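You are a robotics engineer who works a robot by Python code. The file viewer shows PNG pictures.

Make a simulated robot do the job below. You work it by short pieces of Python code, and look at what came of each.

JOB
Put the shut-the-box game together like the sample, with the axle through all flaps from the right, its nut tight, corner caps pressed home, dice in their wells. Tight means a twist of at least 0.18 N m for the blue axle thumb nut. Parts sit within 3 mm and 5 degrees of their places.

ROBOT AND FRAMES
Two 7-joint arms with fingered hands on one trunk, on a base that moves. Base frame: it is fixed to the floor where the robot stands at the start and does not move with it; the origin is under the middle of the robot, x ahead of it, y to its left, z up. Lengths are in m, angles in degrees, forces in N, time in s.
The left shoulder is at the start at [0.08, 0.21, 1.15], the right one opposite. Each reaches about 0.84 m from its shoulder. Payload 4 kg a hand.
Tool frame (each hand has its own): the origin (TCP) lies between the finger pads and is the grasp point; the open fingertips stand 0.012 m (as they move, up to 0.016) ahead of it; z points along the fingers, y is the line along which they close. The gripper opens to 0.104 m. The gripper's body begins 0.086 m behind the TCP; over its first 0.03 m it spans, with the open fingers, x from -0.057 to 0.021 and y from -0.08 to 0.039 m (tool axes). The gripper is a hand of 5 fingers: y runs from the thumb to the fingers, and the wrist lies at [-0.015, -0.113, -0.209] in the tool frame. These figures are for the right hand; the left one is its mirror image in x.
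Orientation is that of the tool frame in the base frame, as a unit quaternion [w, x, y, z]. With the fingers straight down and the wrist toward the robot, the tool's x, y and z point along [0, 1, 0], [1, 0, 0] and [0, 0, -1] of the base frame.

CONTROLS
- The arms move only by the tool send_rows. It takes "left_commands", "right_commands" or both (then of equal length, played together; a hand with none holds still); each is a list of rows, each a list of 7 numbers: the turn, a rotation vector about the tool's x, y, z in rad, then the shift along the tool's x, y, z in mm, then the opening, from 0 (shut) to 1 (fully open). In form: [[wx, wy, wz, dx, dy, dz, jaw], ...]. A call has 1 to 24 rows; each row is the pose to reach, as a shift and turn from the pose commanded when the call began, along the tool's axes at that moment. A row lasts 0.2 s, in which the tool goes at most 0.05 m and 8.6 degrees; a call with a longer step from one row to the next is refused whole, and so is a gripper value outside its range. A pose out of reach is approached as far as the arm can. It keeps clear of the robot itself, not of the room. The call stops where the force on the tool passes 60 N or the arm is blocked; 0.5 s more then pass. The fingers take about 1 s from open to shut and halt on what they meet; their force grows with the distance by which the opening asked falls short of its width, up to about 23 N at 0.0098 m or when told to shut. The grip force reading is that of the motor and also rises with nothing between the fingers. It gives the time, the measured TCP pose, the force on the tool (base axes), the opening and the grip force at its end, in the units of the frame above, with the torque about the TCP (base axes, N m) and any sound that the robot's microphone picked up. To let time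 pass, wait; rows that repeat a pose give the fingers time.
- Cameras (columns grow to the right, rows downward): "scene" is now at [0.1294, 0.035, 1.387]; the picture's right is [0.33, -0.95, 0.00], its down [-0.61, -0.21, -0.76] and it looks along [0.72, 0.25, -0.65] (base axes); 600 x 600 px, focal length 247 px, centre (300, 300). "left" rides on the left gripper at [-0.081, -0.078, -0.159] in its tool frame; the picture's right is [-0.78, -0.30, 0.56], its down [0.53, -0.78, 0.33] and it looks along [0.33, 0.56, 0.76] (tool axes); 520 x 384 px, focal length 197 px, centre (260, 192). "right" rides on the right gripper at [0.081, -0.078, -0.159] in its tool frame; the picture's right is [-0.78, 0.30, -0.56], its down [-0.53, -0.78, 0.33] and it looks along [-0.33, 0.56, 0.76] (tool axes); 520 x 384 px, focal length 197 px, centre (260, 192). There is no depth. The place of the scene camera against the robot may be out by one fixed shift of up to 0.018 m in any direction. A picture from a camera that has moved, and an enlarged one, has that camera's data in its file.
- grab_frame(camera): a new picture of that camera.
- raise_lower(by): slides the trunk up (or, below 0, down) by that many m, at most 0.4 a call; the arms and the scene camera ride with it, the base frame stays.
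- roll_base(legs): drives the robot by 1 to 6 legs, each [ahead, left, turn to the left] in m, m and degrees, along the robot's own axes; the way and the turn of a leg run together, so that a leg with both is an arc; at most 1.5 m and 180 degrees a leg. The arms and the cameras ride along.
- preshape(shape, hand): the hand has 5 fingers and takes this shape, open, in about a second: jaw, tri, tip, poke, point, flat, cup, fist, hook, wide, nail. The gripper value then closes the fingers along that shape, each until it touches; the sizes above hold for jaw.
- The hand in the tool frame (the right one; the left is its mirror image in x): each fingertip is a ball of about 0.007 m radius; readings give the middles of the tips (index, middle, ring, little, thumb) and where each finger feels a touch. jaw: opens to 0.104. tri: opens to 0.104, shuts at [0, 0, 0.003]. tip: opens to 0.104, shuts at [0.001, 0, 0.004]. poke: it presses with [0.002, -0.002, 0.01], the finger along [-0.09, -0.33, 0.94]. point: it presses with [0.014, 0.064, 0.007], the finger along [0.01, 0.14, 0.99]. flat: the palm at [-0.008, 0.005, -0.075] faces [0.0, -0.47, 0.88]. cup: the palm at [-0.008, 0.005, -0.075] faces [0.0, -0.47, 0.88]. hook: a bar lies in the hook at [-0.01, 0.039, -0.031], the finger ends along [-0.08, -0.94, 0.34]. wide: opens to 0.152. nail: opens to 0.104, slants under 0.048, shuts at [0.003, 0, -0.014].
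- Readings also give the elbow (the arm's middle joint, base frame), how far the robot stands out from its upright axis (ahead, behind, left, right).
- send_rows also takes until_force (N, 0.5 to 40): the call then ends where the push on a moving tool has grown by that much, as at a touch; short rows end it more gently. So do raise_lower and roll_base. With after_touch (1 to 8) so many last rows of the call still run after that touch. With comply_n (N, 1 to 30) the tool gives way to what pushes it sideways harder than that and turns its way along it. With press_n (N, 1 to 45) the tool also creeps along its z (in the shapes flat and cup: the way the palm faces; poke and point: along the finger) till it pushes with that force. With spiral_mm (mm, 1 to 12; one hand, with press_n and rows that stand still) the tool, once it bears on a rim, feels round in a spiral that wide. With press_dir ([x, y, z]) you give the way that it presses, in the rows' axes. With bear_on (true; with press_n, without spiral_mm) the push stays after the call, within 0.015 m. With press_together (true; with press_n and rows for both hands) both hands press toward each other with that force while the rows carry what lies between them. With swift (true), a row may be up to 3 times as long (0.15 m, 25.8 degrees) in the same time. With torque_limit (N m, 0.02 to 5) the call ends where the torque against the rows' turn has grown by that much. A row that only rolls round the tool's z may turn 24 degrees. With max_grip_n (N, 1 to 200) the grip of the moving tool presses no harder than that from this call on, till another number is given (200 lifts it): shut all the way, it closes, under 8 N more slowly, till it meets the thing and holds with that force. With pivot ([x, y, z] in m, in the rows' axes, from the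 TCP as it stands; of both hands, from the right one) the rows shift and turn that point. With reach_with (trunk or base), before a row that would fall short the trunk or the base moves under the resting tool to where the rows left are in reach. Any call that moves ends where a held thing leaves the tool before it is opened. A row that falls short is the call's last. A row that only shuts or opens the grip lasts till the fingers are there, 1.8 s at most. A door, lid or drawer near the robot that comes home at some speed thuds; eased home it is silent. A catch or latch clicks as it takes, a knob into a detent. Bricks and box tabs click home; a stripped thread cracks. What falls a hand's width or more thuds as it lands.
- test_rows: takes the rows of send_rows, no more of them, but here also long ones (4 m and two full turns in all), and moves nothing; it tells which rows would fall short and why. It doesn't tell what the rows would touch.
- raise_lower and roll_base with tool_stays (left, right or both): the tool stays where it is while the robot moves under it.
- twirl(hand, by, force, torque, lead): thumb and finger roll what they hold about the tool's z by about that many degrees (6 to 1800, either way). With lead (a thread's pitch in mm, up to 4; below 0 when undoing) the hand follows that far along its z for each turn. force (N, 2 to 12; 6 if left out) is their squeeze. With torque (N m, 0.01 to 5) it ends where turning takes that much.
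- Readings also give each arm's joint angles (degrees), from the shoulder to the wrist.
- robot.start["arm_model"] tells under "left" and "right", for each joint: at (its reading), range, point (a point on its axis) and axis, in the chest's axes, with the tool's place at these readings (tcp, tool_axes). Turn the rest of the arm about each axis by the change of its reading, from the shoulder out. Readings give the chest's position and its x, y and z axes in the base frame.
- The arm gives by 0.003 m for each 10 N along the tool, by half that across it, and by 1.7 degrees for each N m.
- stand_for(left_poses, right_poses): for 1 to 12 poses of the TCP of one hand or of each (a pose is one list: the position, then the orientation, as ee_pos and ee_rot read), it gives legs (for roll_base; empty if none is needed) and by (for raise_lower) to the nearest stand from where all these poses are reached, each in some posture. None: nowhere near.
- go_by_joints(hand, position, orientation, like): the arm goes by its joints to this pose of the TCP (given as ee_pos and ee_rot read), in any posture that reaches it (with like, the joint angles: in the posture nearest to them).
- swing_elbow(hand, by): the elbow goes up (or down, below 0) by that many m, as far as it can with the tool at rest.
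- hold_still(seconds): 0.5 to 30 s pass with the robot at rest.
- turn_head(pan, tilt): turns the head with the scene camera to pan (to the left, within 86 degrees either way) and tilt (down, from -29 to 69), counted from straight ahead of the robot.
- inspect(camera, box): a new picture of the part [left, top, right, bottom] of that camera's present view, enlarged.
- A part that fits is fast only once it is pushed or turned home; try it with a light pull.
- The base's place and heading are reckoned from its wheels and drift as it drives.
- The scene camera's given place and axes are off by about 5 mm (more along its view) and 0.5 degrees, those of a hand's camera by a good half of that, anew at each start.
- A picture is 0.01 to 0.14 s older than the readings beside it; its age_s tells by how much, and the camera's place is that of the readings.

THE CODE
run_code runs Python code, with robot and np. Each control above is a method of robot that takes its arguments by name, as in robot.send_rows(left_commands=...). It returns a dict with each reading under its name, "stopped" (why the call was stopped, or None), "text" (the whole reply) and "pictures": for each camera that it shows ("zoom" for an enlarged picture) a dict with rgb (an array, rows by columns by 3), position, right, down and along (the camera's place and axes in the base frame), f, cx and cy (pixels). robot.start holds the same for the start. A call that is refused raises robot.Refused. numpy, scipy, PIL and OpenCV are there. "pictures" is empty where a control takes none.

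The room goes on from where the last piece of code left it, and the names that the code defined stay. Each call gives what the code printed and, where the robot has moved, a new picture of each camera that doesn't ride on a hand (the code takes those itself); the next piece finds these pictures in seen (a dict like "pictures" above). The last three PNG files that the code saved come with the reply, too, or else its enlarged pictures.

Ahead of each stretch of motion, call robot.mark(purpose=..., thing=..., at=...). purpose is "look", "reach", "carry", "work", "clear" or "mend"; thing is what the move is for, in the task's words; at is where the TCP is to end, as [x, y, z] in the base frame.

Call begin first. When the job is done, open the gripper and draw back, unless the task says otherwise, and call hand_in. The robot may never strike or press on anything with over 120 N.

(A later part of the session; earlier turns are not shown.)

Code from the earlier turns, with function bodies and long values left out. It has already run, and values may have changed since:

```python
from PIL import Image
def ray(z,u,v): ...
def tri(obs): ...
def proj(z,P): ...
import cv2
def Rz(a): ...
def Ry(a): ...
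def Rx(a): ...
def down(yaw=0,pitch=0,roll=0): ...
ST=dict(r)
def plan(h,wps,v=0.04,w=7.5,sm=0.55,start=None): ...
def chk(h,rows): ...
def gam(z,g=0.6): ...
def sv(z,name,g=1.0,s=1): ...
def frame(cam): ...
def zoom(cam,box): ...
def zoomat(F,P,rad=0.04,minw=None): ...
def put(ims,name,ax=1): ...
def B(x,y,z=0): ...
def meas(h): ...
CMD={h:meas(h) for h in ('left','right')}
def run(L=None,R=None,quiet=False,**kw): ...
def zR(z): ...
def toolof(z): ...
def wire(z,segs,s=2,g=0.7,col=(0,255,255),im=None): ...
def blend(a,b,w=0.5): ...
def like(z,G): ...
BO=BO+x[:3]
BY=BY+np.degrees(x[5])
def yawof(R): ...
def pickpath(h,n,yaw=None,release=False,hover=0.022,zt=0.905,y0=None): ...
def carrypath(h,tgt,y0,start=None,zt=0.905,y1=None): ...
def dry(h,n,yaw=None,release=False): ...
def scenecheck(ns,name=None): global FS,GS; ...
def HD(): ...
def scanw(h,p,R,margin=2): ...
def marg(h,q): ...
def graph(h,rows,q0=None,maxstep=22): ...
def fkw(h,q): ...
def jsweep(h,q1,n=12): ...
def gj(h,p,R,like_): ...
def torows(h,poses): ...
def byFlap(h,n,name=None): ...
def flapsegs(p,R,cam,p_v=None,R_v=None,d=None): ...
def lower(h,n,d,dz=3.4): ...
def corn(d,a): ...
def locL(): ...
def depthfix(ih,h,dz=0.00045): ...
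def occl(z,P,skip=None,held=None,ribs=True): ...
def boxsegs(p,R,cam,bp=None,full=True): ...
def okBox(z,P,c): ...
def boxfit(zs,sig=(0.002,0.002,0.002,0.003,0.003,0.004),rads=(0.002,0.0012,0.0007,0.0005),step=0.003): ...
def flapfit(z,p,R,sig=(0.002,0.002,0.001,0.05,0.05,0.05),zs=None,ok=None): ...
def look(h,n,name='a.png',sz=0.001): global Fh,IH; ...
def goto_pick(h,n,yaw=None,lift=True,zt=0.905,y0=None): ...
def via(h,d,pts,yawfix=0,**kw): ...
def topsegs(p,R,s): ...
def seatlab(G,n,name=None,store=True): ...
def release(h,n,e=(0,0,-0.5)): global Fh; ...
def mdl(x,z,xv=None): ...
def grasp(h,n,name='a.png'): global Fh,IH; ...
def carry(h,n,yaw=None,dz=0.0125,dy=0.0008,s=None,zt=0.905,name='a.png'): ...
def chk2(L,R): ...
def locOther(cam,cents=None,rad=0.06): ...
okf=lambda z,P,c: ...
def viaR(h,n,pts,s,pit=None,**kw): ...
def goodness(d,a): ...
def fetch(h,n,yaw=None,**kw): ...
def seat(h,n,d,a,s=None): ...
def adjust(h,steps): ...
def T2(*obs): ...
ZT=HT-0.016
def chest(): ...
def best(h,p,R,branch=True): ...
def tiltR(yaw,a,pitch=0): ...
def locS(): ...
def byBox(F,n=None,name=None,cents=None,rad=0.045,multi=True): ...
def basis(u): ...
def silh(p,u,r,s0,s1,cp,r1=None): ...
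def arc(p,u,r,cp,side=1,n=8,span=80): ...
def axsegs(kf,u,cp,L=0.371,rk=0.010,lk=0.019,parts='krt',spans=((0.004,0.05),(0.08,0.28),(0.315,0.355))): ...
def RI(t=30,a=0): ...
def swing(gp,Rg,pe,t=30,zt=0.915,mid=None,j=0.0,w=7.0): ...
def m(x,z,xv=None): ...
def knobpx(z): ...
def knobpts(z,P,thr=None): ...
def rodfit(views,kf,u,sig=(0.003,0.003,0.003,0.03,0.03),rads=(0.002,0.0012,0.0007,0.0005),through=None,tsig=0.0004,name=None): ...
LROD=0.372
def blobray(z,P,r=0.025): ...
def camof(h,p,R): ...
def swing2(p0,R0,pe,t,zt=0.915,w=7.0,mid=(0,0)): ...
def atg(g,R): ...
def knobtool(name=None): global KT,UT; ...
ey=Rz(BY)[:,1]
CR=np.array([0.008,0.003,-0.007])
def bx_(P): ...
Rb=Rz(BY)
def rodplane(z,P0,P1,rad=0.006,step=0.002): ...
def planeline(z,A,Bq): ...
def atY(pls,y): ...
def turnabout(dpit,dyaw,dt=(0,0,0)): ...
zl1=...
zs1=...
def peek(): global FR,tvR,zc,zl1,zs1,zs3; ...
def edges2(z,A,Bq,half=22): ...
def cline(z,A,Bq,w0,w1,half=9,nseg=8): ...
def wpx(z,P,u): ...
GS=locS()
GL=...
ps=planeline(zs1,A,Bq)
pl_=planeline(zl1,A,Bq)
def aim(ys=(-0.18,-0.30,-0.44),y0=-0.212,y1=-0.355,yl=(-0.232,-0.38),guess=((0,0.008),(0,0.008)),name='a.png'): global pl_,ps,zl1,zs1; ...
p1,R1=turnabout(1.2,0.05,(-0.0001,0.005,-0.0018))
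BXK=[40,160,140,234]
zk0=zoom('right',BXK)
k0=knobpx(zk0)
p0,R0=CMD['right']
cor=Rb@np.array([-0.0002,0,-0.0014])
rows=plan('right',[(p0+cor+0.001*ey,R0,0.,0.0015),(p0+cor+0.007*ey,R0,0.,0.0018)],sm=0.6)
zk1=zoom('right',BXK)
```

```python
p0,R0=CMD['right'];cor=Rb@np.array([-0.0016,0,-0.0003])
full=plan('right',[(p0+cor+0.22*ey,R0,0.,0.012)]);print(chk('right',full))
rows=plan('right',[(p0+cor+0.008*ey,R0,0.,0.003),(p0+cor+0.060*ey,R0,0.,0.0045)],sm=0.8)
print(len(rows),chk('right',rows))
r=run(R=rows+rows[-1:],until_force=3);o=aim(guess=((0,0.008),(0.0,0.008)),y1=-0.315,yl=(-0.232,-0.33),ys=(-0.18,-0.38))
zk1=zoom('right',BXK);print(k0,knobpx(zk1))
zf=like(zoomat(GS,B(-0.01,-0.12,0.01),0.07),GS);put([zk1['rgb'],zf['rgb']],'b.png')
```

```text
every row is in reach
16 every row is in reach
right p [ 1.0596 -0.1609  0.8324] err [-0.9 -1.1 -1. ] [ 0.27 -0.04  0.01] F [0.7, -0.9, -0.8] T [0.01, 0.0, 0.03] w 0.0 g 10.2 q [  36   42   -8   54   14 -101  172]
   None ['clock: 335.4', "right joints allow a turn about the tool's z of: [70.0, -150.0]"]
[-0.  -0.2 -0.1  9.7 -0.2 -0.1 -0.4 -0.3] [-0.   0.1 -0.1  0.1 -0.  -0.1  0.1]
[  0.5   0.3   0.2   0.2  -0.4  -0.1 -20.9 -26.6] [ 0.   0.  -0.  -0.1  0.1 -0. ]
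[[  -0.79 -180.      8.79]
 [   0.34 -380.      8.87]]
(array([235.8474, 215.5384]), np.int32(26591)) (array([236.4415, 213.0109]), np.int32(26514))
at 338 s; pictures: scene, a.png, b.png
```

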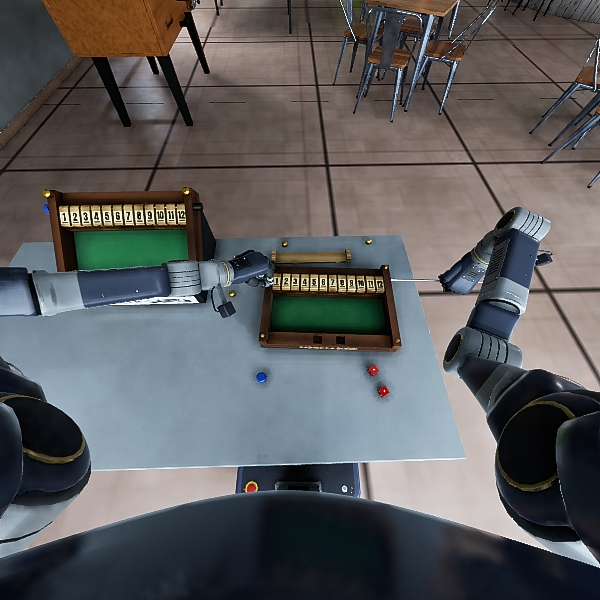

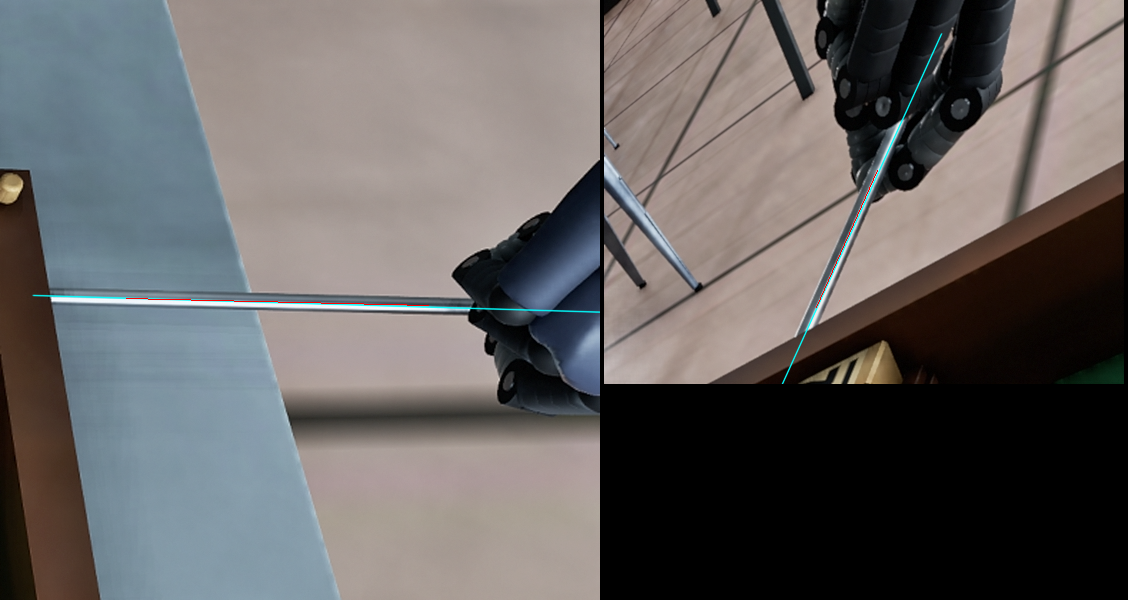

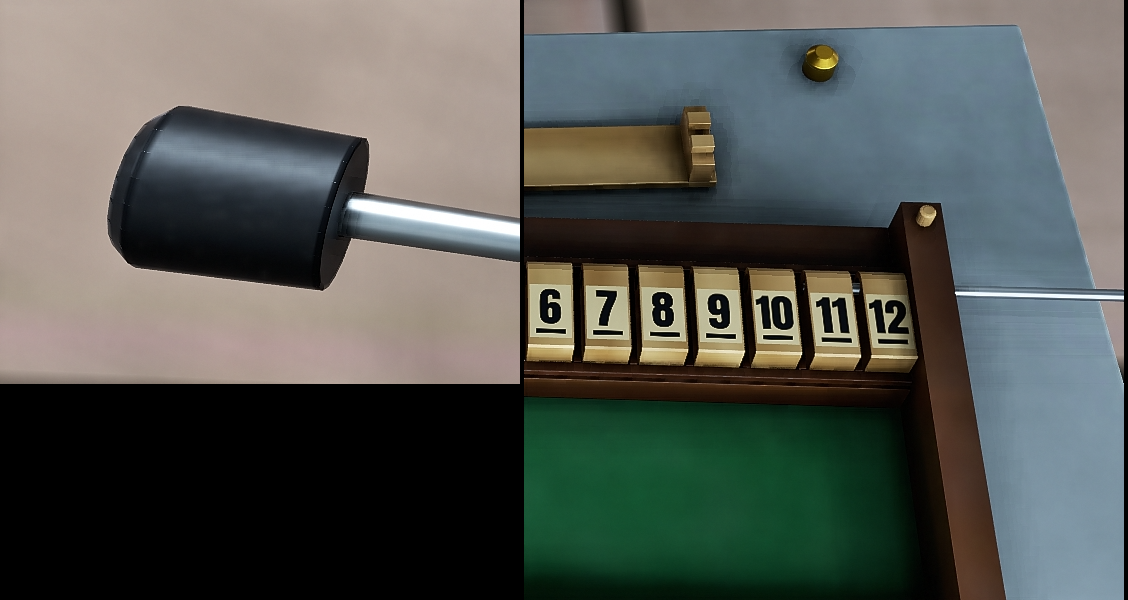

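```python
p0,R0=CMD['right'];pm=meas('right')[0]
print(Rb.T@R0);print('CR',bx_(pm+R0@CR))
for t in list(ST['right_fingertips'])+[[-0.028,0.02,-0.028],[-0.045,0.02,-0.04],[-0.028,0.03,-0.035],[-0.009,0.03,-0.02],[-0.058,0.0,-0.07]]: print(np.round(t,3),((bx_(pm+R0@np.array(t))-bx_(pm+R0@CR))*1000).round(0)+[0,0,8])
full=plan('right',[(p0+0.15*ey,R0,0.,0.008)]);print(chk('right',full))
g=graph('right',full,np.array(ST['right_joint angles']));print(None if g is None else (round(g[0]),g[1][::4].round(0).astype(int).tolist()))
zA=like(zoom('scene',[425,250,485,310]),GS);zB=like(zoom('left',[320,0,407,64]),GL);put([gam(zA,0.6),gam(zB,0.6)],'a.png')
```

```text
[[-0.3119 -0.7695  0.5572]
 [-0.9381  0.3424 -0.0524]
 [-0.1505 -0.5391 -0.8287]]
CR [-0.0008 -0.3666  0.0051]
[0.009 0.004 0.004] [ 5. -1. -2.]
[-0.008  0.004  0.003] [10. 15.  2.]
[-0.024 -0.005 -0.065] [-16.  31.  65.]
[-0.037 -0.006 -0.07 ] [-14.  42.  72.]
[ 0.    -0.002  0.001] [11.  5.  5.]
[-0.028  0.02  -0.028] [-14.  41.  22.]
[-0.045  0.02  -0.04 ] [-15.  57.  34.]
[-0.028  0.03  -0.035] [-25.  44.  22.]
[-0.009  0.03  -0.02 ] [-23.  26.   7.]
[-0.058  0.    -0.07 ] [-12.  64.  72.]
every row is in reach
(5, [[25, 42, 11, 55, 0, -102, 167], [15, 41, 23, 59, -7, -103, 166], [5, 40, 35, 63, -15, -103, 165], [-6, 42, 47, 67, -22, -103, 165], [-13, 42, 52, 69, -24, -102, 167]])
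at 340 s; pictures: scene, a.png
```

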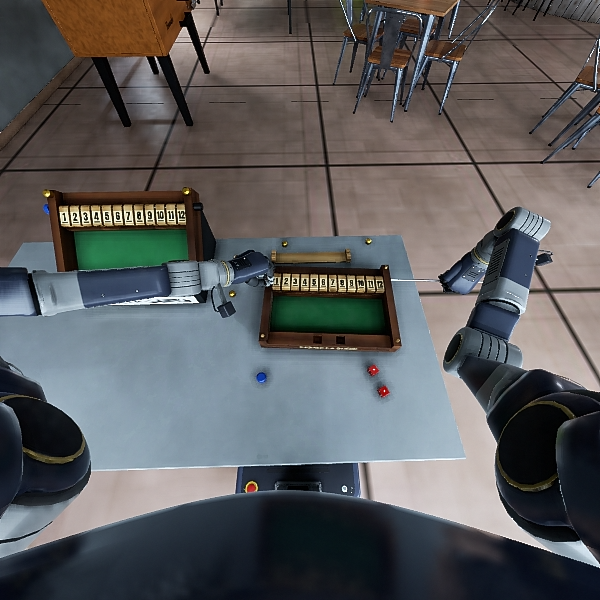

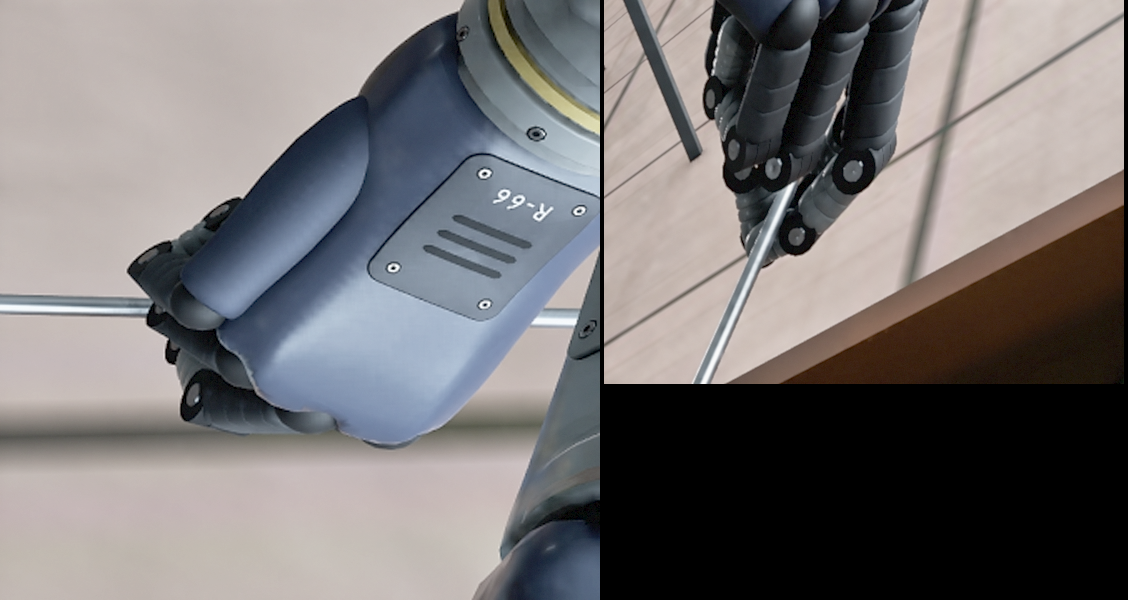

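```python
cr=bx_(pm+R0@CR)
for nm,a_,b_ in (('little PIP',(150,260),(130,150)),('ring PIP',(156,318),(170,168)),('middle PIP',(191,402),(249,170)),('middle DIP',(172,350),(193,236)),('little DIP',(220,213),(108,98))):
    P,e=tri([(zA,*a_),(zB,*b_)]);print(nm,e,'box',(bx_(P)*1000).round(0),'ahead of CR',round((bx_(P)[1]-cr[1])*1000),'tool',(R0.T@(P-pm)*1000).round(0))
```

```text
little PIP [0.5, 0.5] box [  -7. -310.   44.] ahead of CR 57 tool [-49.   6. -46.]
ring PIP [1.7, 1.7] box [ -15. -317.   30.] ahead of CR 50 tool [-38.  18. -38.]
middle PIP [1.0, 1.0] box [ -32. -332.   11.] ahead of CR 34 tool [-15.  35. -31.]
middle DIP [1.3, 1.3] box [  -7. -339.   -1.] ahead of CR 28 tool [-16.  20.  -7.]
little DIP [0.1, 0.1] box [  -2. -322.   60.] ahead of CR 44 tool [-41. -11. -55.]
at 340 s; pictures: none, as the robot has not moved
```

```python
p0,R0=CMD['right'];CR=CR+0.016*R0.T@ey;print(CR)
pA,RA=turnabout(10,6,(0.0003,0.085,-0.0003));pB,RB=turnabout(17,10,(0.0003,0.148,-0.0003))
rows=plan('right',[(pA,RA,0.,0.0048)],sm=0.8);rows2=plan('right',[(pB,RB,0.,0.0048)],sm=0.8,start=(pA,RA,0.))
c=chk('right',rows+rows2);print(len(rows),c);g=graph('right',rows+rows2,np.array(ST['right_joint angles']));print(None if g is None else (round(g[0]),g[1][::6].round(0).astype(int).tolist()))
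for t in ([-49,6,-46],[-38,18,-38],[-15,35,-31],[-16,20,-7]): print(((Rb.T@RB@(np.array(t)/1000-CR))*1000+[0,0,8]).round(0))
if 'every' in c:
    r=run(R=rows+rows[-1:],until_force=3)
    FR=frame('right');sv(FR,'a.png',0.8,1.5)
    zf=like(zoomat(GS,B(-0.01,-0.08,0.01),0.10),GS);zs1=like(zoom('scene',[385,245,455,315]),GS);put([zf['rgb'],wire(zs1,[(B(0,-0.18,0.008),B(0,-0.45,0.008))],s=1,g=0.9)],'b.png')
```

```text
[-0.007   0.0085 -0.0078]
20 every row is in reach
(5, [[26, 43, 10, 54, 1, -102, 167], [23, 42, 12, 55, 2, -104, 166], [21, 41, 14, 56, 4, -106, 166], [8, 43, 37, 57, -10, -107, 158], [1, 47, 50, 57, -20, -107, 153], [-2, 47, 52, 58, -19, -109, 154]])
[-11.  26.  57.]
[-19.  22.  41.]
[-33.  10.  19.]
[-8. 12.  6.]
right p [ 1.0646 -0.1007  0.8306] err [ -1.8 -27.3  -0.9] [-2.84 -0.15 -1.41] F [-0.8, -0.2, -0.6] T [-0.02, -0.01, 0.02] w 0.0 g 10.3 q [  31   40   -6   57   19 -105  172]
   stopped in row 15 (right hand): the held thing left the tool; the commanded pose is now the measured one ['clock: 343.8', "right joints allow a turn about the tool's z of: [60.0, -150.0]", 'stopped in row 15 (right hand): the held thing left the tool; the commanded pose is now the measured one']
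at 346 s; pictures: scene, a.png, b.png
```

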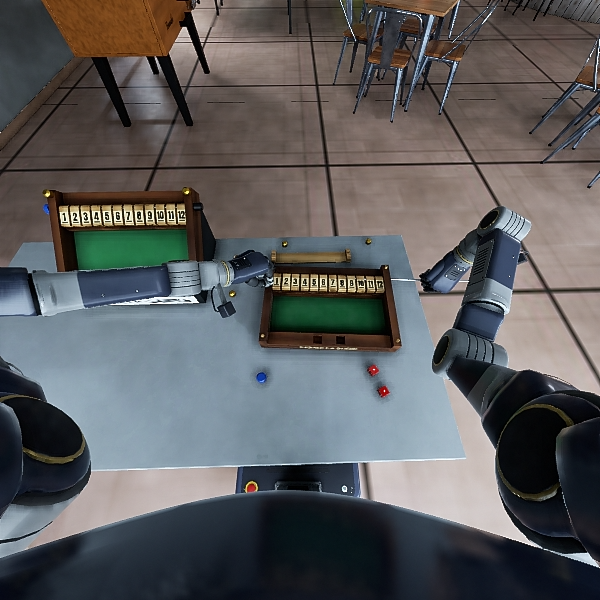

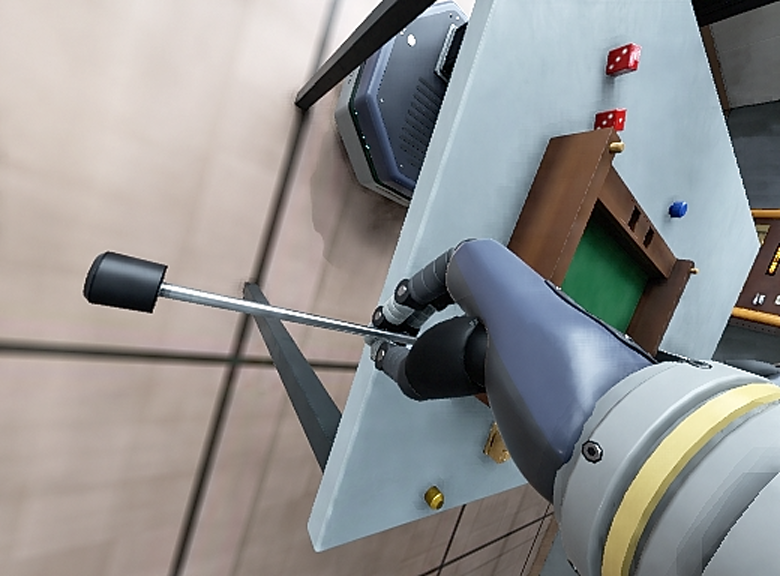

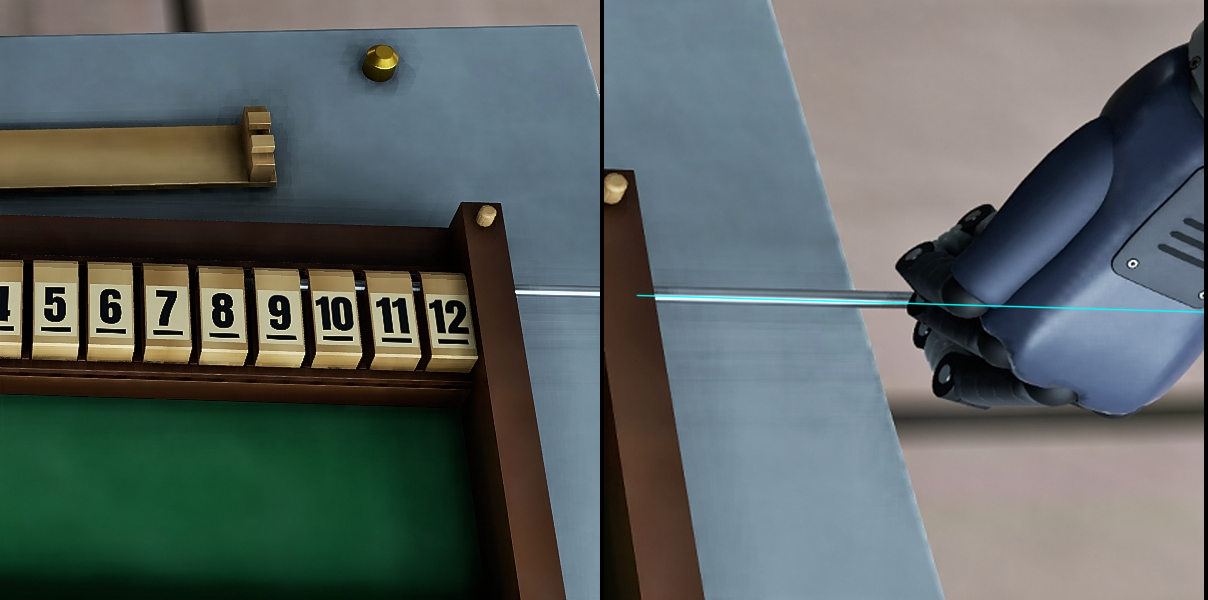

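```python
o=aim(guess=((0,0.008),(0.002,0.009)),y0=-0.195,y1=-0.268,yl=(-0.228,-0.27),ys=(-0.18,-0.25,-0.29))
pm=meas('right')[0];R0=CMD['right'][1];print('CR',bx_(pm+R0@CR),bx_(toolof(FR)[0]+R0@CR))
G=byBox(FR,cents=[(-0.16,-0.16,0.02),(-0.17,0.0,0.02),(-0.16,0.16,0.02)],rad=0.06);tv=toolof(G);print('CR by box',bx_(tv[0]+tv[1]@CR))
zk=like(zoom('right',BXK),G);sv(zk,'b.png',0.8,1.5)
def knoby(z,u,v):
    p,d=ray(z,u,v);A=np.stack([d,-ey],1);t=np.linalg.lstsq(A,B(0,0,0.008)-p,rcond=None)[0];return t[1],np.linalg.norm(p+t[0]*d-B(0,t[1],0.008))
print(knoby(G,162/1.5,290/1.5))
zf=like(zoomat(GS,B(0,-0.065,0.01),0.03,minw=40),GS);sv(zf,'c.png',0.6,1.5)
```

```text
[-0.4 -0.1  0.1 -0.3 -0.2 -0.4 -0.3 -0.4] [-0.1  0.   0.2 -0.  -0.   0.1 -0.1  0. ]
[-24.7   0.7   0.6   0.3   9.4 -20.  -19.4 -25.1] [ 0.  -0.1  0. ]
[[  -0.57 -180.      9.7 ]
 [   0.94 -250.      8.26]
 [   1.8  -290.      7.44]]
CR [ 0.0002 -0.2914  0.0045] [ 0.0016 -0.2902  0.0048]
by box right [ 0.1 -3.3  0.4] [ 0.11 -0.01 -0.06] 163 131 0.033
CR by box [ 0.0021 -0.2933  0.0054]
(np.float64(-0.4233811996123921), np.float64(0.0035370444494677894))
at 349 s; pictures: a.png, b.png, c.png
```

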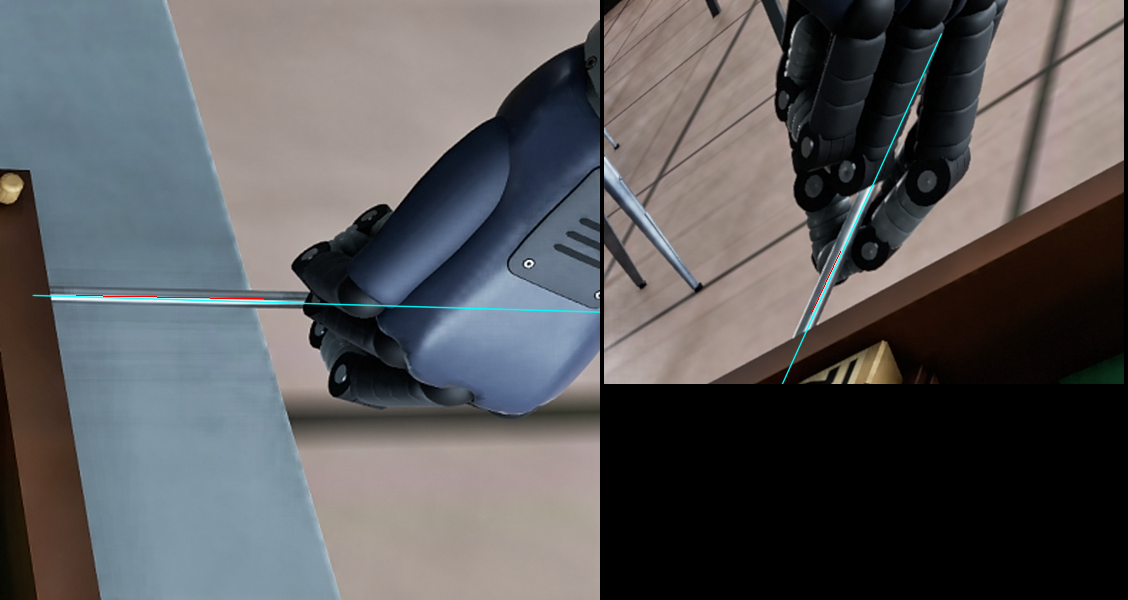

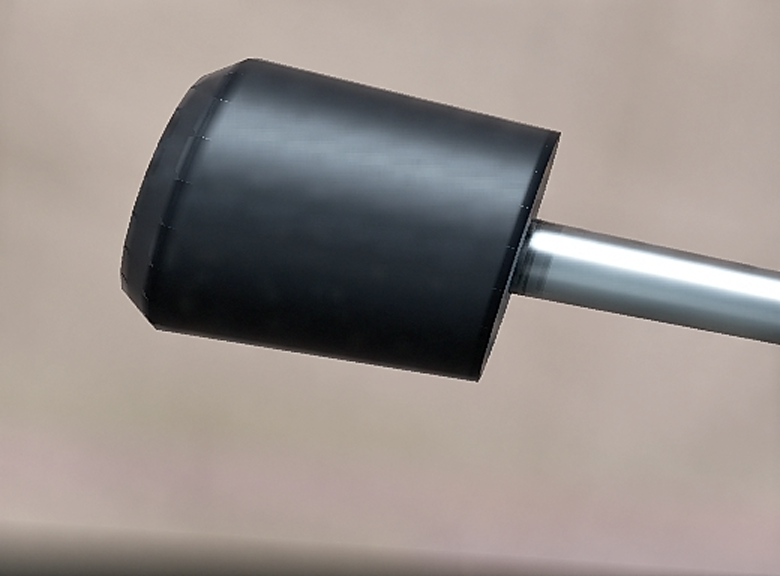

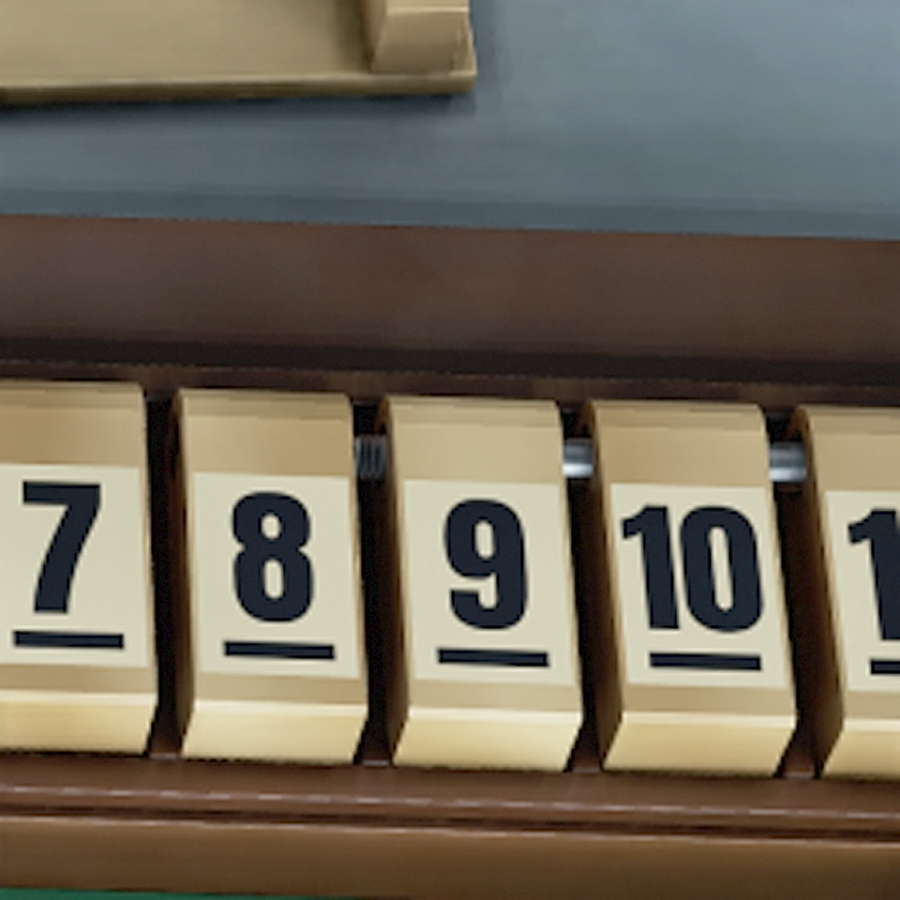

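```python
def toR(R1,dt):
    p0,R0=CMD['right'];return p0+R0@CR+Rb@np.array(dt)-R1@CR,R1
R0=CMD['right'][1];Rm=blend((p0,R0),(p0,RB),0.5)[1]
pa,Ra=toR(R0,(-0.0013,0.003,0.0002));pb,Rb2=toR(Rm,(-0.0014,0.042,0.0002))
rows=plan('right',[(pa,Ra,0.,0.002),(pb,Rb2,0.,0.004)],sm=0.7);c=chk('right',rows);print(len(rows),c)
def depth():
    global FR,GRb
    FR=frame('right');tv=toolof(FR);k=B(0,bx_(tv[0]+tv[1]@CR)[1]-0.1315,0.008);zk=zoomat(FR,k-0.005*ey,0.035)
    im=wire(zk,axsegs(k,ey,zk['position'],rk=0.0098,spans=((0.004,0.04),))+arc(k,ey,0.0098,zk['position'],1),s=1)
    zf=like(zoomat(GS,B(-0.01,bx_(k)[1]+0.34,0.01),0.06),GS);zs1=like(zoom('scene',[385,245,455,315]),GS)
    put([gam(zf,0.7),wire(zs1,[(B(0,-0.18,0.008),B(0,-0.45,0.008))],s=1,g=0.9),im],'b.png');print('CR',bx_(tv[0]+tv[1]@CR),'tip if no slide',bx_(k)[1]+LROD)
if 'every' in c:
    r=run(R=rows+rows[-1:],until_force=3);depth()
```

```text
14 every row is in reach
right p [ 1.066  -0.0567  0.8291] err [ 0.1  1.2 -0.9] [-0.49  0.11 -0.06] F [0.0, -0.2, -1.0] T [-0.01, 0.02, 0.0] w 0.0 g 9.5 q [  28   39   -5   58   22 -107  173]
   None ['clock: 352.4', "right joints allow a turn about the tool's z of: [60.0, -150.0]"]
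CR [-0.0006 -0.2478  0.0045] tip if no slide -0.007345181944439394
at 354 s; pictures: scene, b.png
```

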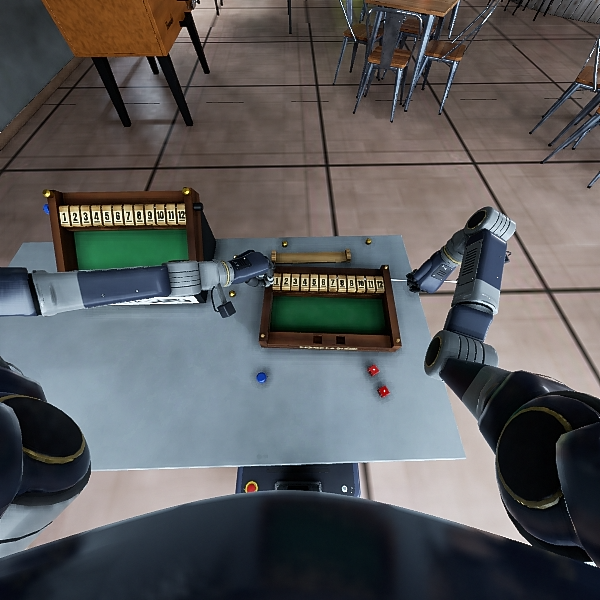

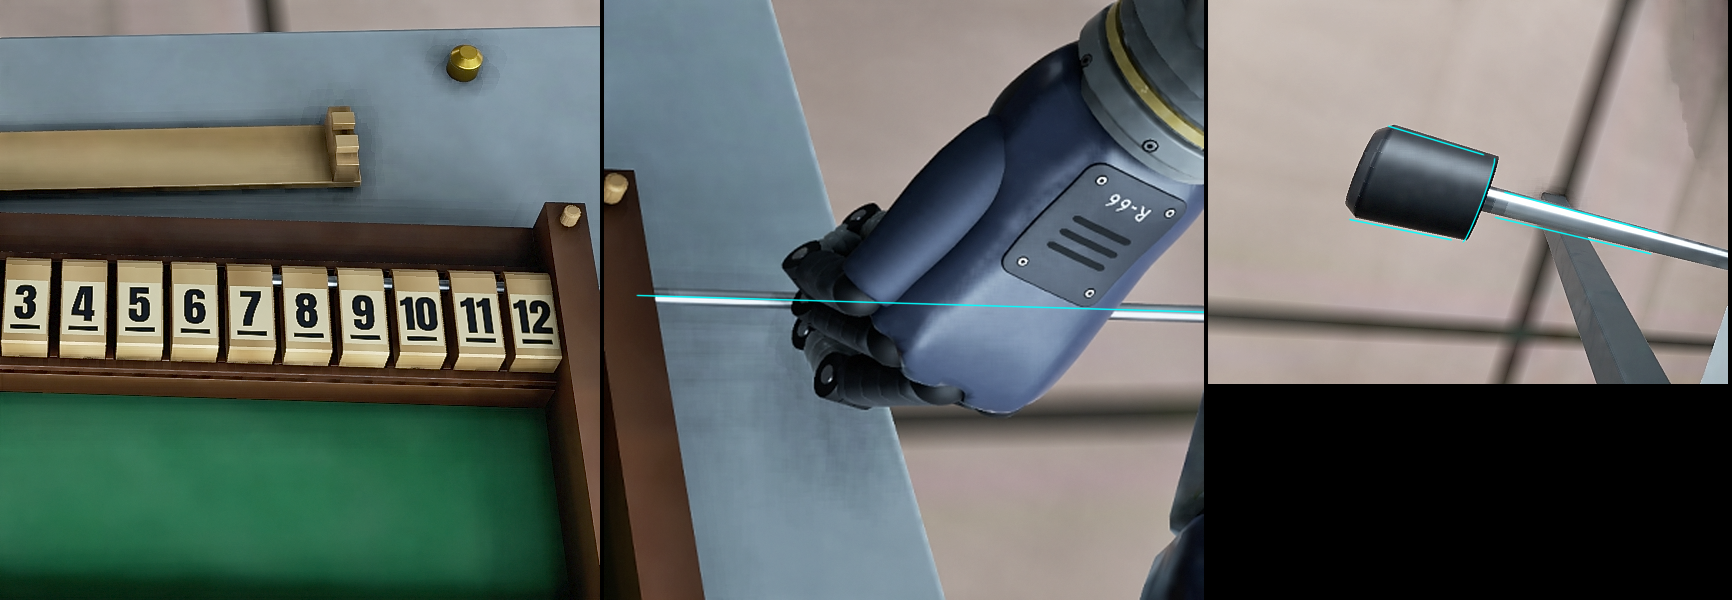

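```python
pb,Rb2=toR(RB,(0.0002,0.040,0.0003))
rows=plan('right',[(pb,Rb2,0.,0.004)],sm=0.7);c=chk('right',rows);print(len(rows),c)
if 'every' in c:
    r=run(R=rows+rows[-1:],until_force=2.5);depth()
```

```text
12 every row is in reach
right p [ 1.0693 -0.0172  0.8311] err [ 0.7 -0.2  1.6] [-0.3   0.04 -0.5 ] F [0.6, 0.4, -2.4] T [-0.01, 0.0, 0.0] w 0.0 g 10.6 q [  23   38   -1   58   24 -109  173]
   None ['clock: 357.1', "right joints allow a turn about the tool's z of: [60.0, -150.0]"]
CR [ 0.0016 -0.2086  0.0062] tip if no slide 0.03188500073438416
at 359 s; pictures: scene, b.png
```

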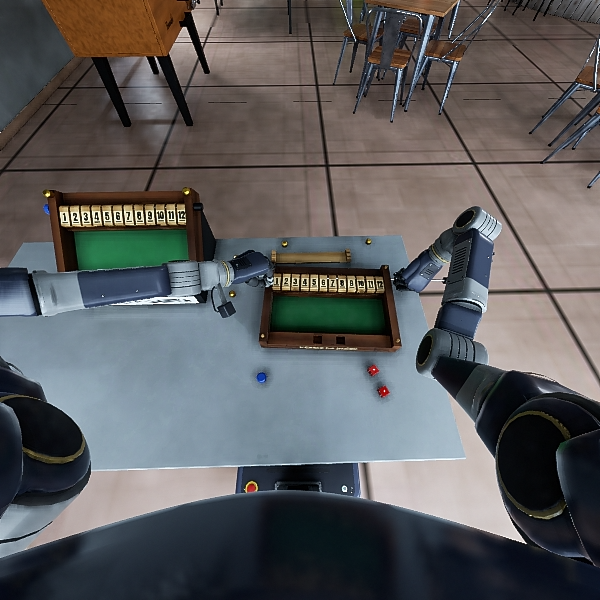

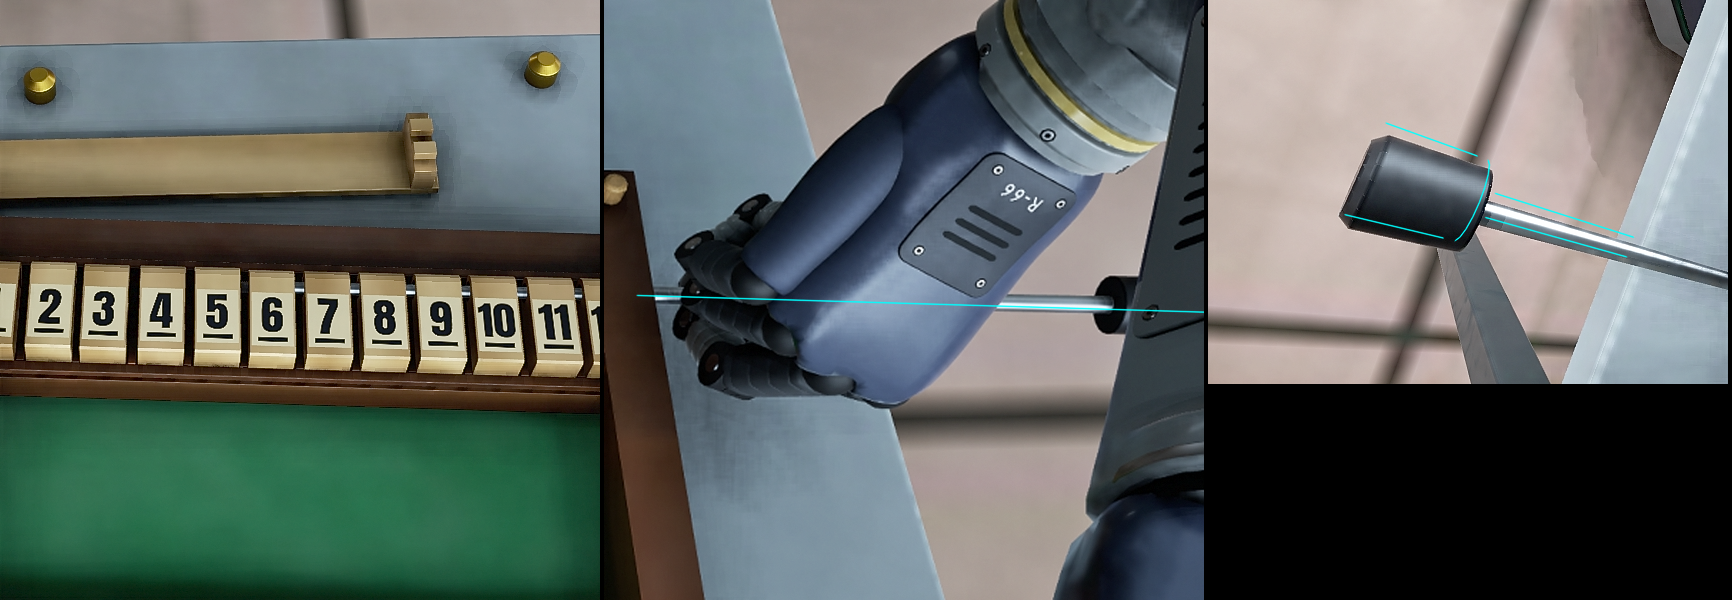

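```python
def handpts(h,w=0.02,shape='tip'):
    o=w/2+0.0055
    P=[(0,o,0.0035,0.007),(0.002,0.017+o*0.85,-0.008,0.008),(0.007,0.032+o*0.6,-0.03,0.009),(0.011,0.035,-0.075,0.012),
       (-0.012,0.022,-0.033,0.009),(-0.009,-0.003,-0.048,0.008),(-0.031,0.018,-0.038,0.009),(-0.044,0.006,-0.046,0.009),(-0.037,-0.011,-0.058,0.009),(-0.046,0.02,-0.085,0.012),(-0.046,-0.02,-0.10,0.013),(-0.044,-0.04,-0.125,0.014),
       (0,-o,0.003,0.007),(0,-0.018-o*0.85,-0.01,0.009),(0.004,-0.03-o*0.6,-0.042,0.012),(0.004,-0.035,-0.08,0.018),(-0.015,-0.05,-0.125,0.038),(-0.015,-0.08,-0.165,0.04),(-0.015,-0.113,-0.209,0.048),(0.085,-0.086,-0.17,0.027)]
    P=np.array(P)
    if h=='left': P[:,0]*=-1
    return P
def dbox(P,lo,hi):
    d=np.maximum(np.maximum(np.array(lo)-P,P-np.array(hi)),0);ins=np.minimum(P-np.array(lo),np.array(hi)-P).min(1);return np.where(ins>0,-ins,np.linalg.norm(d,axis=1))
def clear(h,p,R,w=0.02,skip=(0,12),extra=()):
    H=handpts(h,w);P=p+H[:,:3]@R.T;Pb=(P-BO)@Rz(BY);r=H[:,3].copy();r[list(skip)]=-1
    D={'table':dbox(P,(0.605,-0.075,0.77),(1.25,1.2,ZT))-r,'box':dbox(Pb,(-0.2066,-0.18,-0.03),(0.0427,0.18,0.022))-r}
    D['peg']=np.min([dbox(Pb,(x-0.004,y-0.004,0),(x+0.004,y+0.004,0.029)) for x in (0.033,-0.197) for y in (-0.17,0.17)],0)-r
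    hs=0.90+(np.clip(P[:,0],1.0,1.25)-1.025)*0.69+0.005
    D['sample']=np.maximum(np.maximum(np.where(P[:,0]>1.13,0.53,0.55)-P[:,1],0.995-P[:,0]),(P[:,2]-hs)*0.82)-r
    for k,c in extra: D[k]=np.linalg.norm(P-np.array(c),axis=1)-r-0.013
    k=min(D,key=lambda k:D[k].min());return round(D[k].min()*1000),k,int(D[k].argmin())
for a_ in (30,45,60,75,90):
    for t in (0,20,40,60,90,120,150,180):
        R=RI(t,a_) if t<=90 else Rz(BY)@Ry(-t)@Rx(a_)@down(180)
        p=B(0,-0.192,0.008)-0.0035*R[:,2];c=clear('right',p,R)
        if c[0]>-2: print('flip',a_,t,c,best('right',p,R,False),best('right',p-0.16*ey,R,False))
    for t in (-30,0,20,40,60):
        R=tiltR(BY,a_,t);p=B(0,-0.192,0.008)-0.0035*R[:,2];c=clear('right',p,R)
        if c[0]>-2: print('norm',a_,t,c,best('right',p,R,False),best('right',p-0.16*ey,R,False))
```

```text
flip 30 0 (10, 'box', 13) None None
flip 30 20 (11, 'box', 13) (32, array([  42,   76, -112,   45,  -59,   83,  -15])) None
flip 30 40 (6, 'box', 6) (46, array([  60,   67, -101,   69,  -84,   69,  -11])) (39, array([  62,   74, -108,   43,  -65,   75,  -41]))
norm 30 -30 (8, 'box', 1) (51, array([ 56,  66, -96,  58,  97, -61,  15])) (20, array([ 47,  60, -38,  22,  59, -83, -19]))
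norm 30 0 (8, 'box', 1) (47, array([ 58,  21, -39,  79,  51, -68, -14])) (42, array([ 65,  41, -38,  51,  69, -72, -33]))
norm 30 20 (9, 'box', 1) (53, array([ 36,   8,  -1,  81,  61, -62, -45])) (43, array([ 64,  30, -20,  54,  75, -71, -57]))
norm 30 40 (10, 'box', 13) (56, array([ 43,   4,  -5,  73,  89, -59, -78])) (42, array([ 63,  28, -14,  44,  93, -73, -84]))
flip 45 0 (13, 'box', 13) None None
flip 45 20 (13, 'box', 13) (23, array([  37,   73, -120,   28,  140,  -92,  143])) None
flip 45 40 (14, 'box', 1) (41, array([  56,   70, -106,   55,  -61,   73,  -37])) (10, array([ 46,  64, -41,  12,  62, -99, 113]))
flip 45 60 (2, 'table', 2) (37, array([  69,   67, -110,   70,  114,  -53,  133])) (36, array([  66,   71, -111,   38,  -47,   71,  -75]))
norm 45 -30 (11, 'box', 1) (48, array([ 59,  56, -83,  53,  97, -66,  10])) None
norm 45 0 (11, 'box', 1) (45, array([ 58,  24, -35,  67,  67, -70, -20])) (29, array([ 65,  51, -52,  31,  98, -73, -41]))
norm 45 20 (11, 'box', 1) (47, array([ 60,  16, -29,  66,  81, -66, -47])) (27, array([ 70,  47, -58,  29, 120, -71, -65]))
norm 45 40 (13, 'box', 13) (46, array([ 60,  15, -27,  57, 102, -69, -78])) (7, array([ 62,  48, -59,   9, 143, -84, -94]))
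norm 45 60 (-1, 'table', 16) (35, array([ 68,  25, -61,  37, -33,  77,  67])) None
flip 60 0 (15, 'box', 13) None None
flip 60 20 (15, 'box', 13) None None
flip 60 40 (10, 'table', 2) (30, array([  46,   70, -116,   33,  -38,   85,  -62])) None
norm 60 -30 (13, 'box', 1) (44, array([ 62,  55, -88,  46, 116, -64,   3])) None
norm 60 0 (13, 'box', 1) (44, array([ 63,  30, -45,  53,  91, -70, -26])) None
norm 60 20 (13, 'box', 1) (43, array([ 64,  27, -43,  47, 106, -71, -53])) None
norm 60 40 (14, 'table', 13) (31, array([ 62,  31, -54,  33, -46,  78,  96])) None
norm 60 60 (0, 'table', 16) None None
flip 75 0 (16, 'box', 1) None None
flip 75 20 (16, 'box', 1) None None
flip 75 40 (4, 'table', 2) None None
norm 75 -30 (0, 'table', 7) (38, array([ 63,  49, -83,  40, 125, -68,  -1])) None
norm 75 0 (-1, 'table', 7) (32, array([ 59,  36, -49,  34, 113, -76, -35])) None
norm 75 20 (3, 'table', 7) (16, array([ 51,  38, -46,  18, 129, -85, -63])) None
norm 75 40 (7, 'table', 8) None None
norm 75 60 (0, 'table', 14) None None
flip 90 0 (15, 'table', 3) None None
flip 90 20 (3, 'table', 3) None None
at 359 s; pictures: none, as the robot has not moved
```

```python
robot.mark(purpose='clear',thing='axle',at=[float(v) for v in CMD['right'][0]+[0,0,0.03]])
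p0,R0=CMD['right']
r=run(R=[(p0+[0,0,-0.0015],R0,0.),(p0+[0,0,-0.003],R0,0.),(p0+[0,0,-0.0045],R0,0.),(p0+[0,0,-0.0045],R0,0.),(p0+[0,0,-0.0045],R0,0.)]);depth()
G=byBox(FR,cents=[(-0.16,-0.16,0.02),(-0.17,0.0,0.02),(-0.16,0.16,0.02)],rad=0.06)
zsk=like(zoom('scene',[420,255,470,305]),GS);zk=like(zoomat(G,B(0,-0.345,0.008),0.035),G);put([wire(z,axsegs(B(0,-0.341,0.008),ey,z['position'],rk=0.0098,spans=((0.004,0.04),)),s=1) for z in (zsk,zk)],'a.png')
```

```text
right p [ 1.0686 -0.0172  0.8255] err [ 0.  -0.2  0.5] [-0.3   0.04 -0.5 ] F [-0.6, -0.8, 0.8] T [0.0, 0.01, -0.02] w 0.0 g 9.7 q [  24   38   -1   57   24 -108  173]
   None ['clock: 360.8', 'left_mean force: [0.04, 0.5, 0.02]', 'right_mean force: [-0.07, 0.33, -0.06]', "right joints allow a turn about the tool's z of: [60.0, -150.0]"]
CR [ 0.0002 -0.2081  0.0016] tip if no slide 0.03237321724921688
by box right [-0.1 -2.8 -1. ] [0.05 0.04 0.05] 124 115 0.032
at 367 s; pictures: scene, b.png, a.png
```

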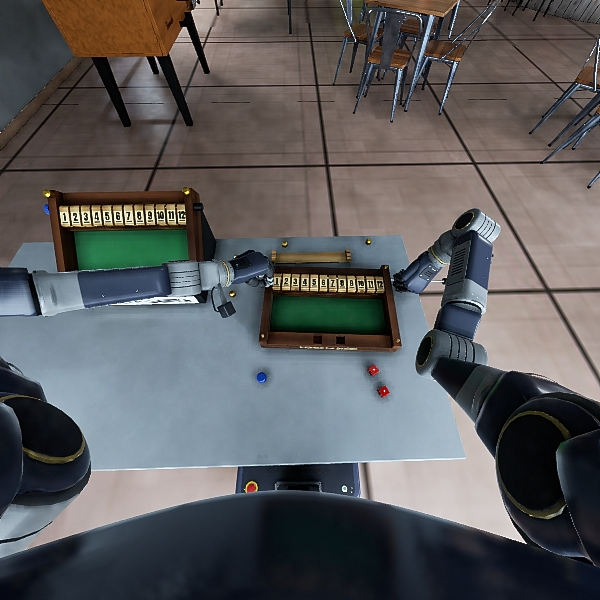

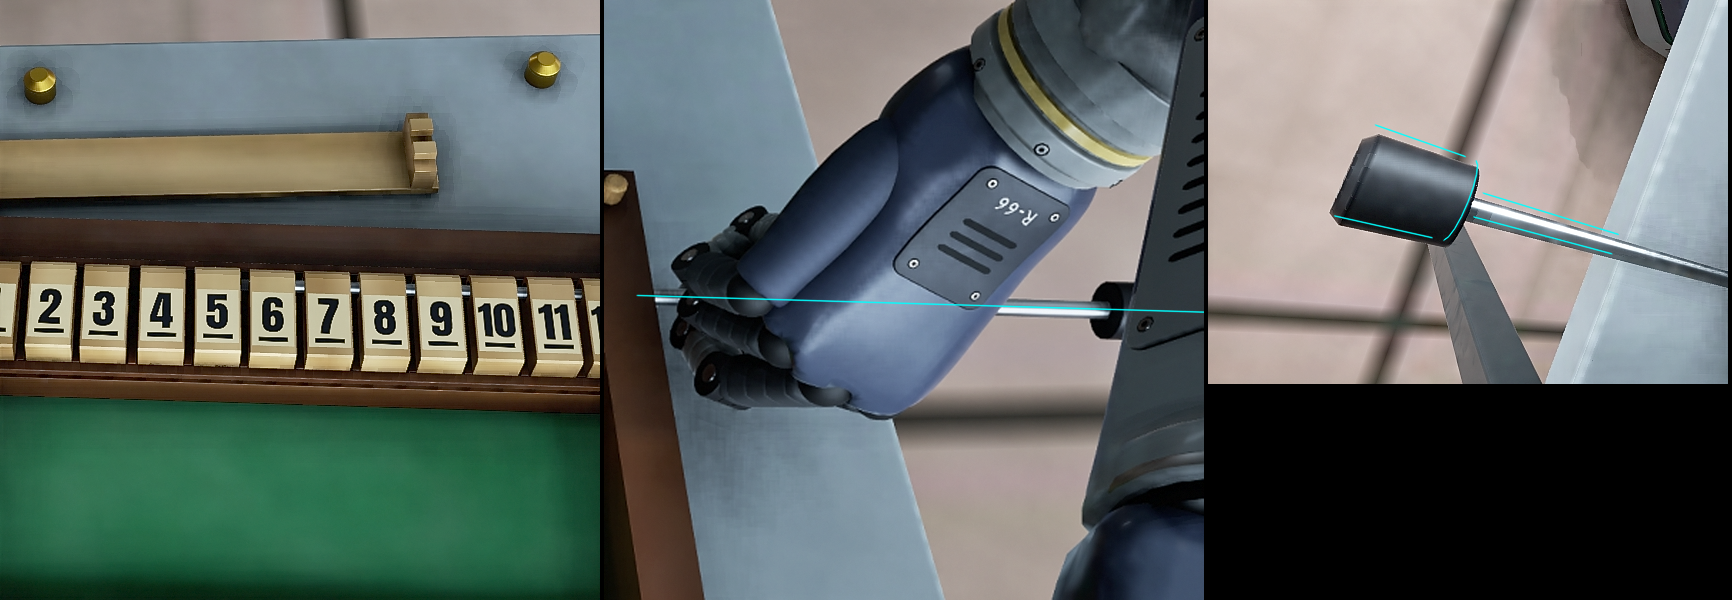

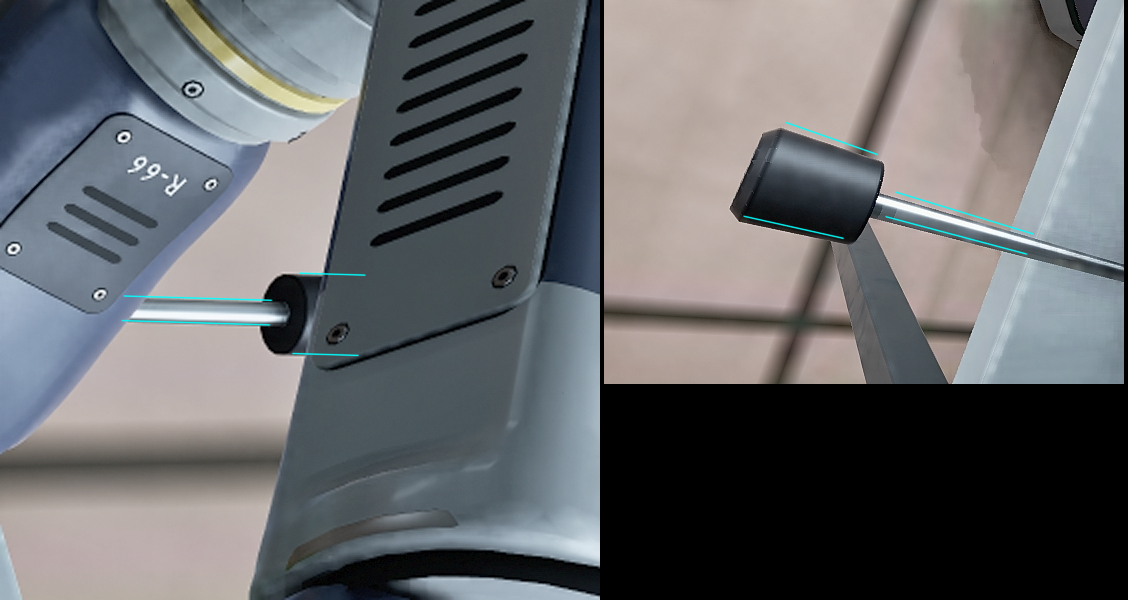

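```python
p0,R0=CMD['right'];kc=B(0.0005,-0.3425-0.0115,0.0072)
for t,a_ in ((40,30),(45,35),(50,35),(50,40),(55,40),(45,40)):
    Rk=RI(t,a_);pk=kc-0.0035*Rk[:,2]
    wps=[(p0,R0,0.3),(p0-0.03*R0[:,2]-0.01*ey,R0,0.35,0.02),(pk-0.045*Rk[:,2],Rk,0.5)]
    rows=plan('right',wps);r2=plan('right',[(pk,Rk,0.35,0.02),(pk+0.165*ey,Rk,0.2,0.02)],start=(*rows[-1][:2],0.5))
    g=graph('right',rows+r2,np.array(ST['right_joint angles']))
    print(t,a_,len(rows),chk('right',rows+r2)[:90],clear('right',pk+0.162*ey,Rk),None if g is None else (round(g[0]),g[1][[len(rows)-1,len(rows)+3,-1]].round(0).astype(int).tolist()))
```

```text
40 30 9 every row is in reach (5, 'box', 6) (4, [[22, 57, 57, 49, -33, -109, 104], [16, 53, 58, 48, -29, -105, 110], [-6, 38, 48, 69, -8, -110, 129]])
45 35 9 every row is in reach (5, 'box', 6) (3, [[28, 54, 48, 46, -20, -110, 101], [21, 50, 49, 47, -17, -106, 106], [5, 32, 32, 70, 9, -109, 130]])
50 35 10 every row is in reach (2, 'box', 6) (4, [[28, 51, 49, 50, -16, -110, 98], [19, 48, 51, 51, -13, -105, 103], [3, 29, 34, 73, 12, -106, 127]])
50 40 10 every row is in reach (7, 'box', 6) (3, [[32, 55, 49, 41, -18, -109, 95], [23, 51, 52, 44, -16, -106, 99], [4, 32, 37, 69, 10, -109, 121]])
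55 40 11 every row is in reach (6, 'box', 6) (4, [[33, 51, 44, 45, -9, -109, 93], [22, 49, 53, 48, -12, -105, 95], [3, 29, 39, 72, 13, -106, 118]])
45 40 10 every row is in reach (8, 'box', 6) (4, [[29, 64, 74, 36, -47, -105, 92], [19, 63, 81, 39, -49, -101, 94], [-10, 67, 102, 65, -57, -97, 92]])
at 373 s; pictures: scene
```

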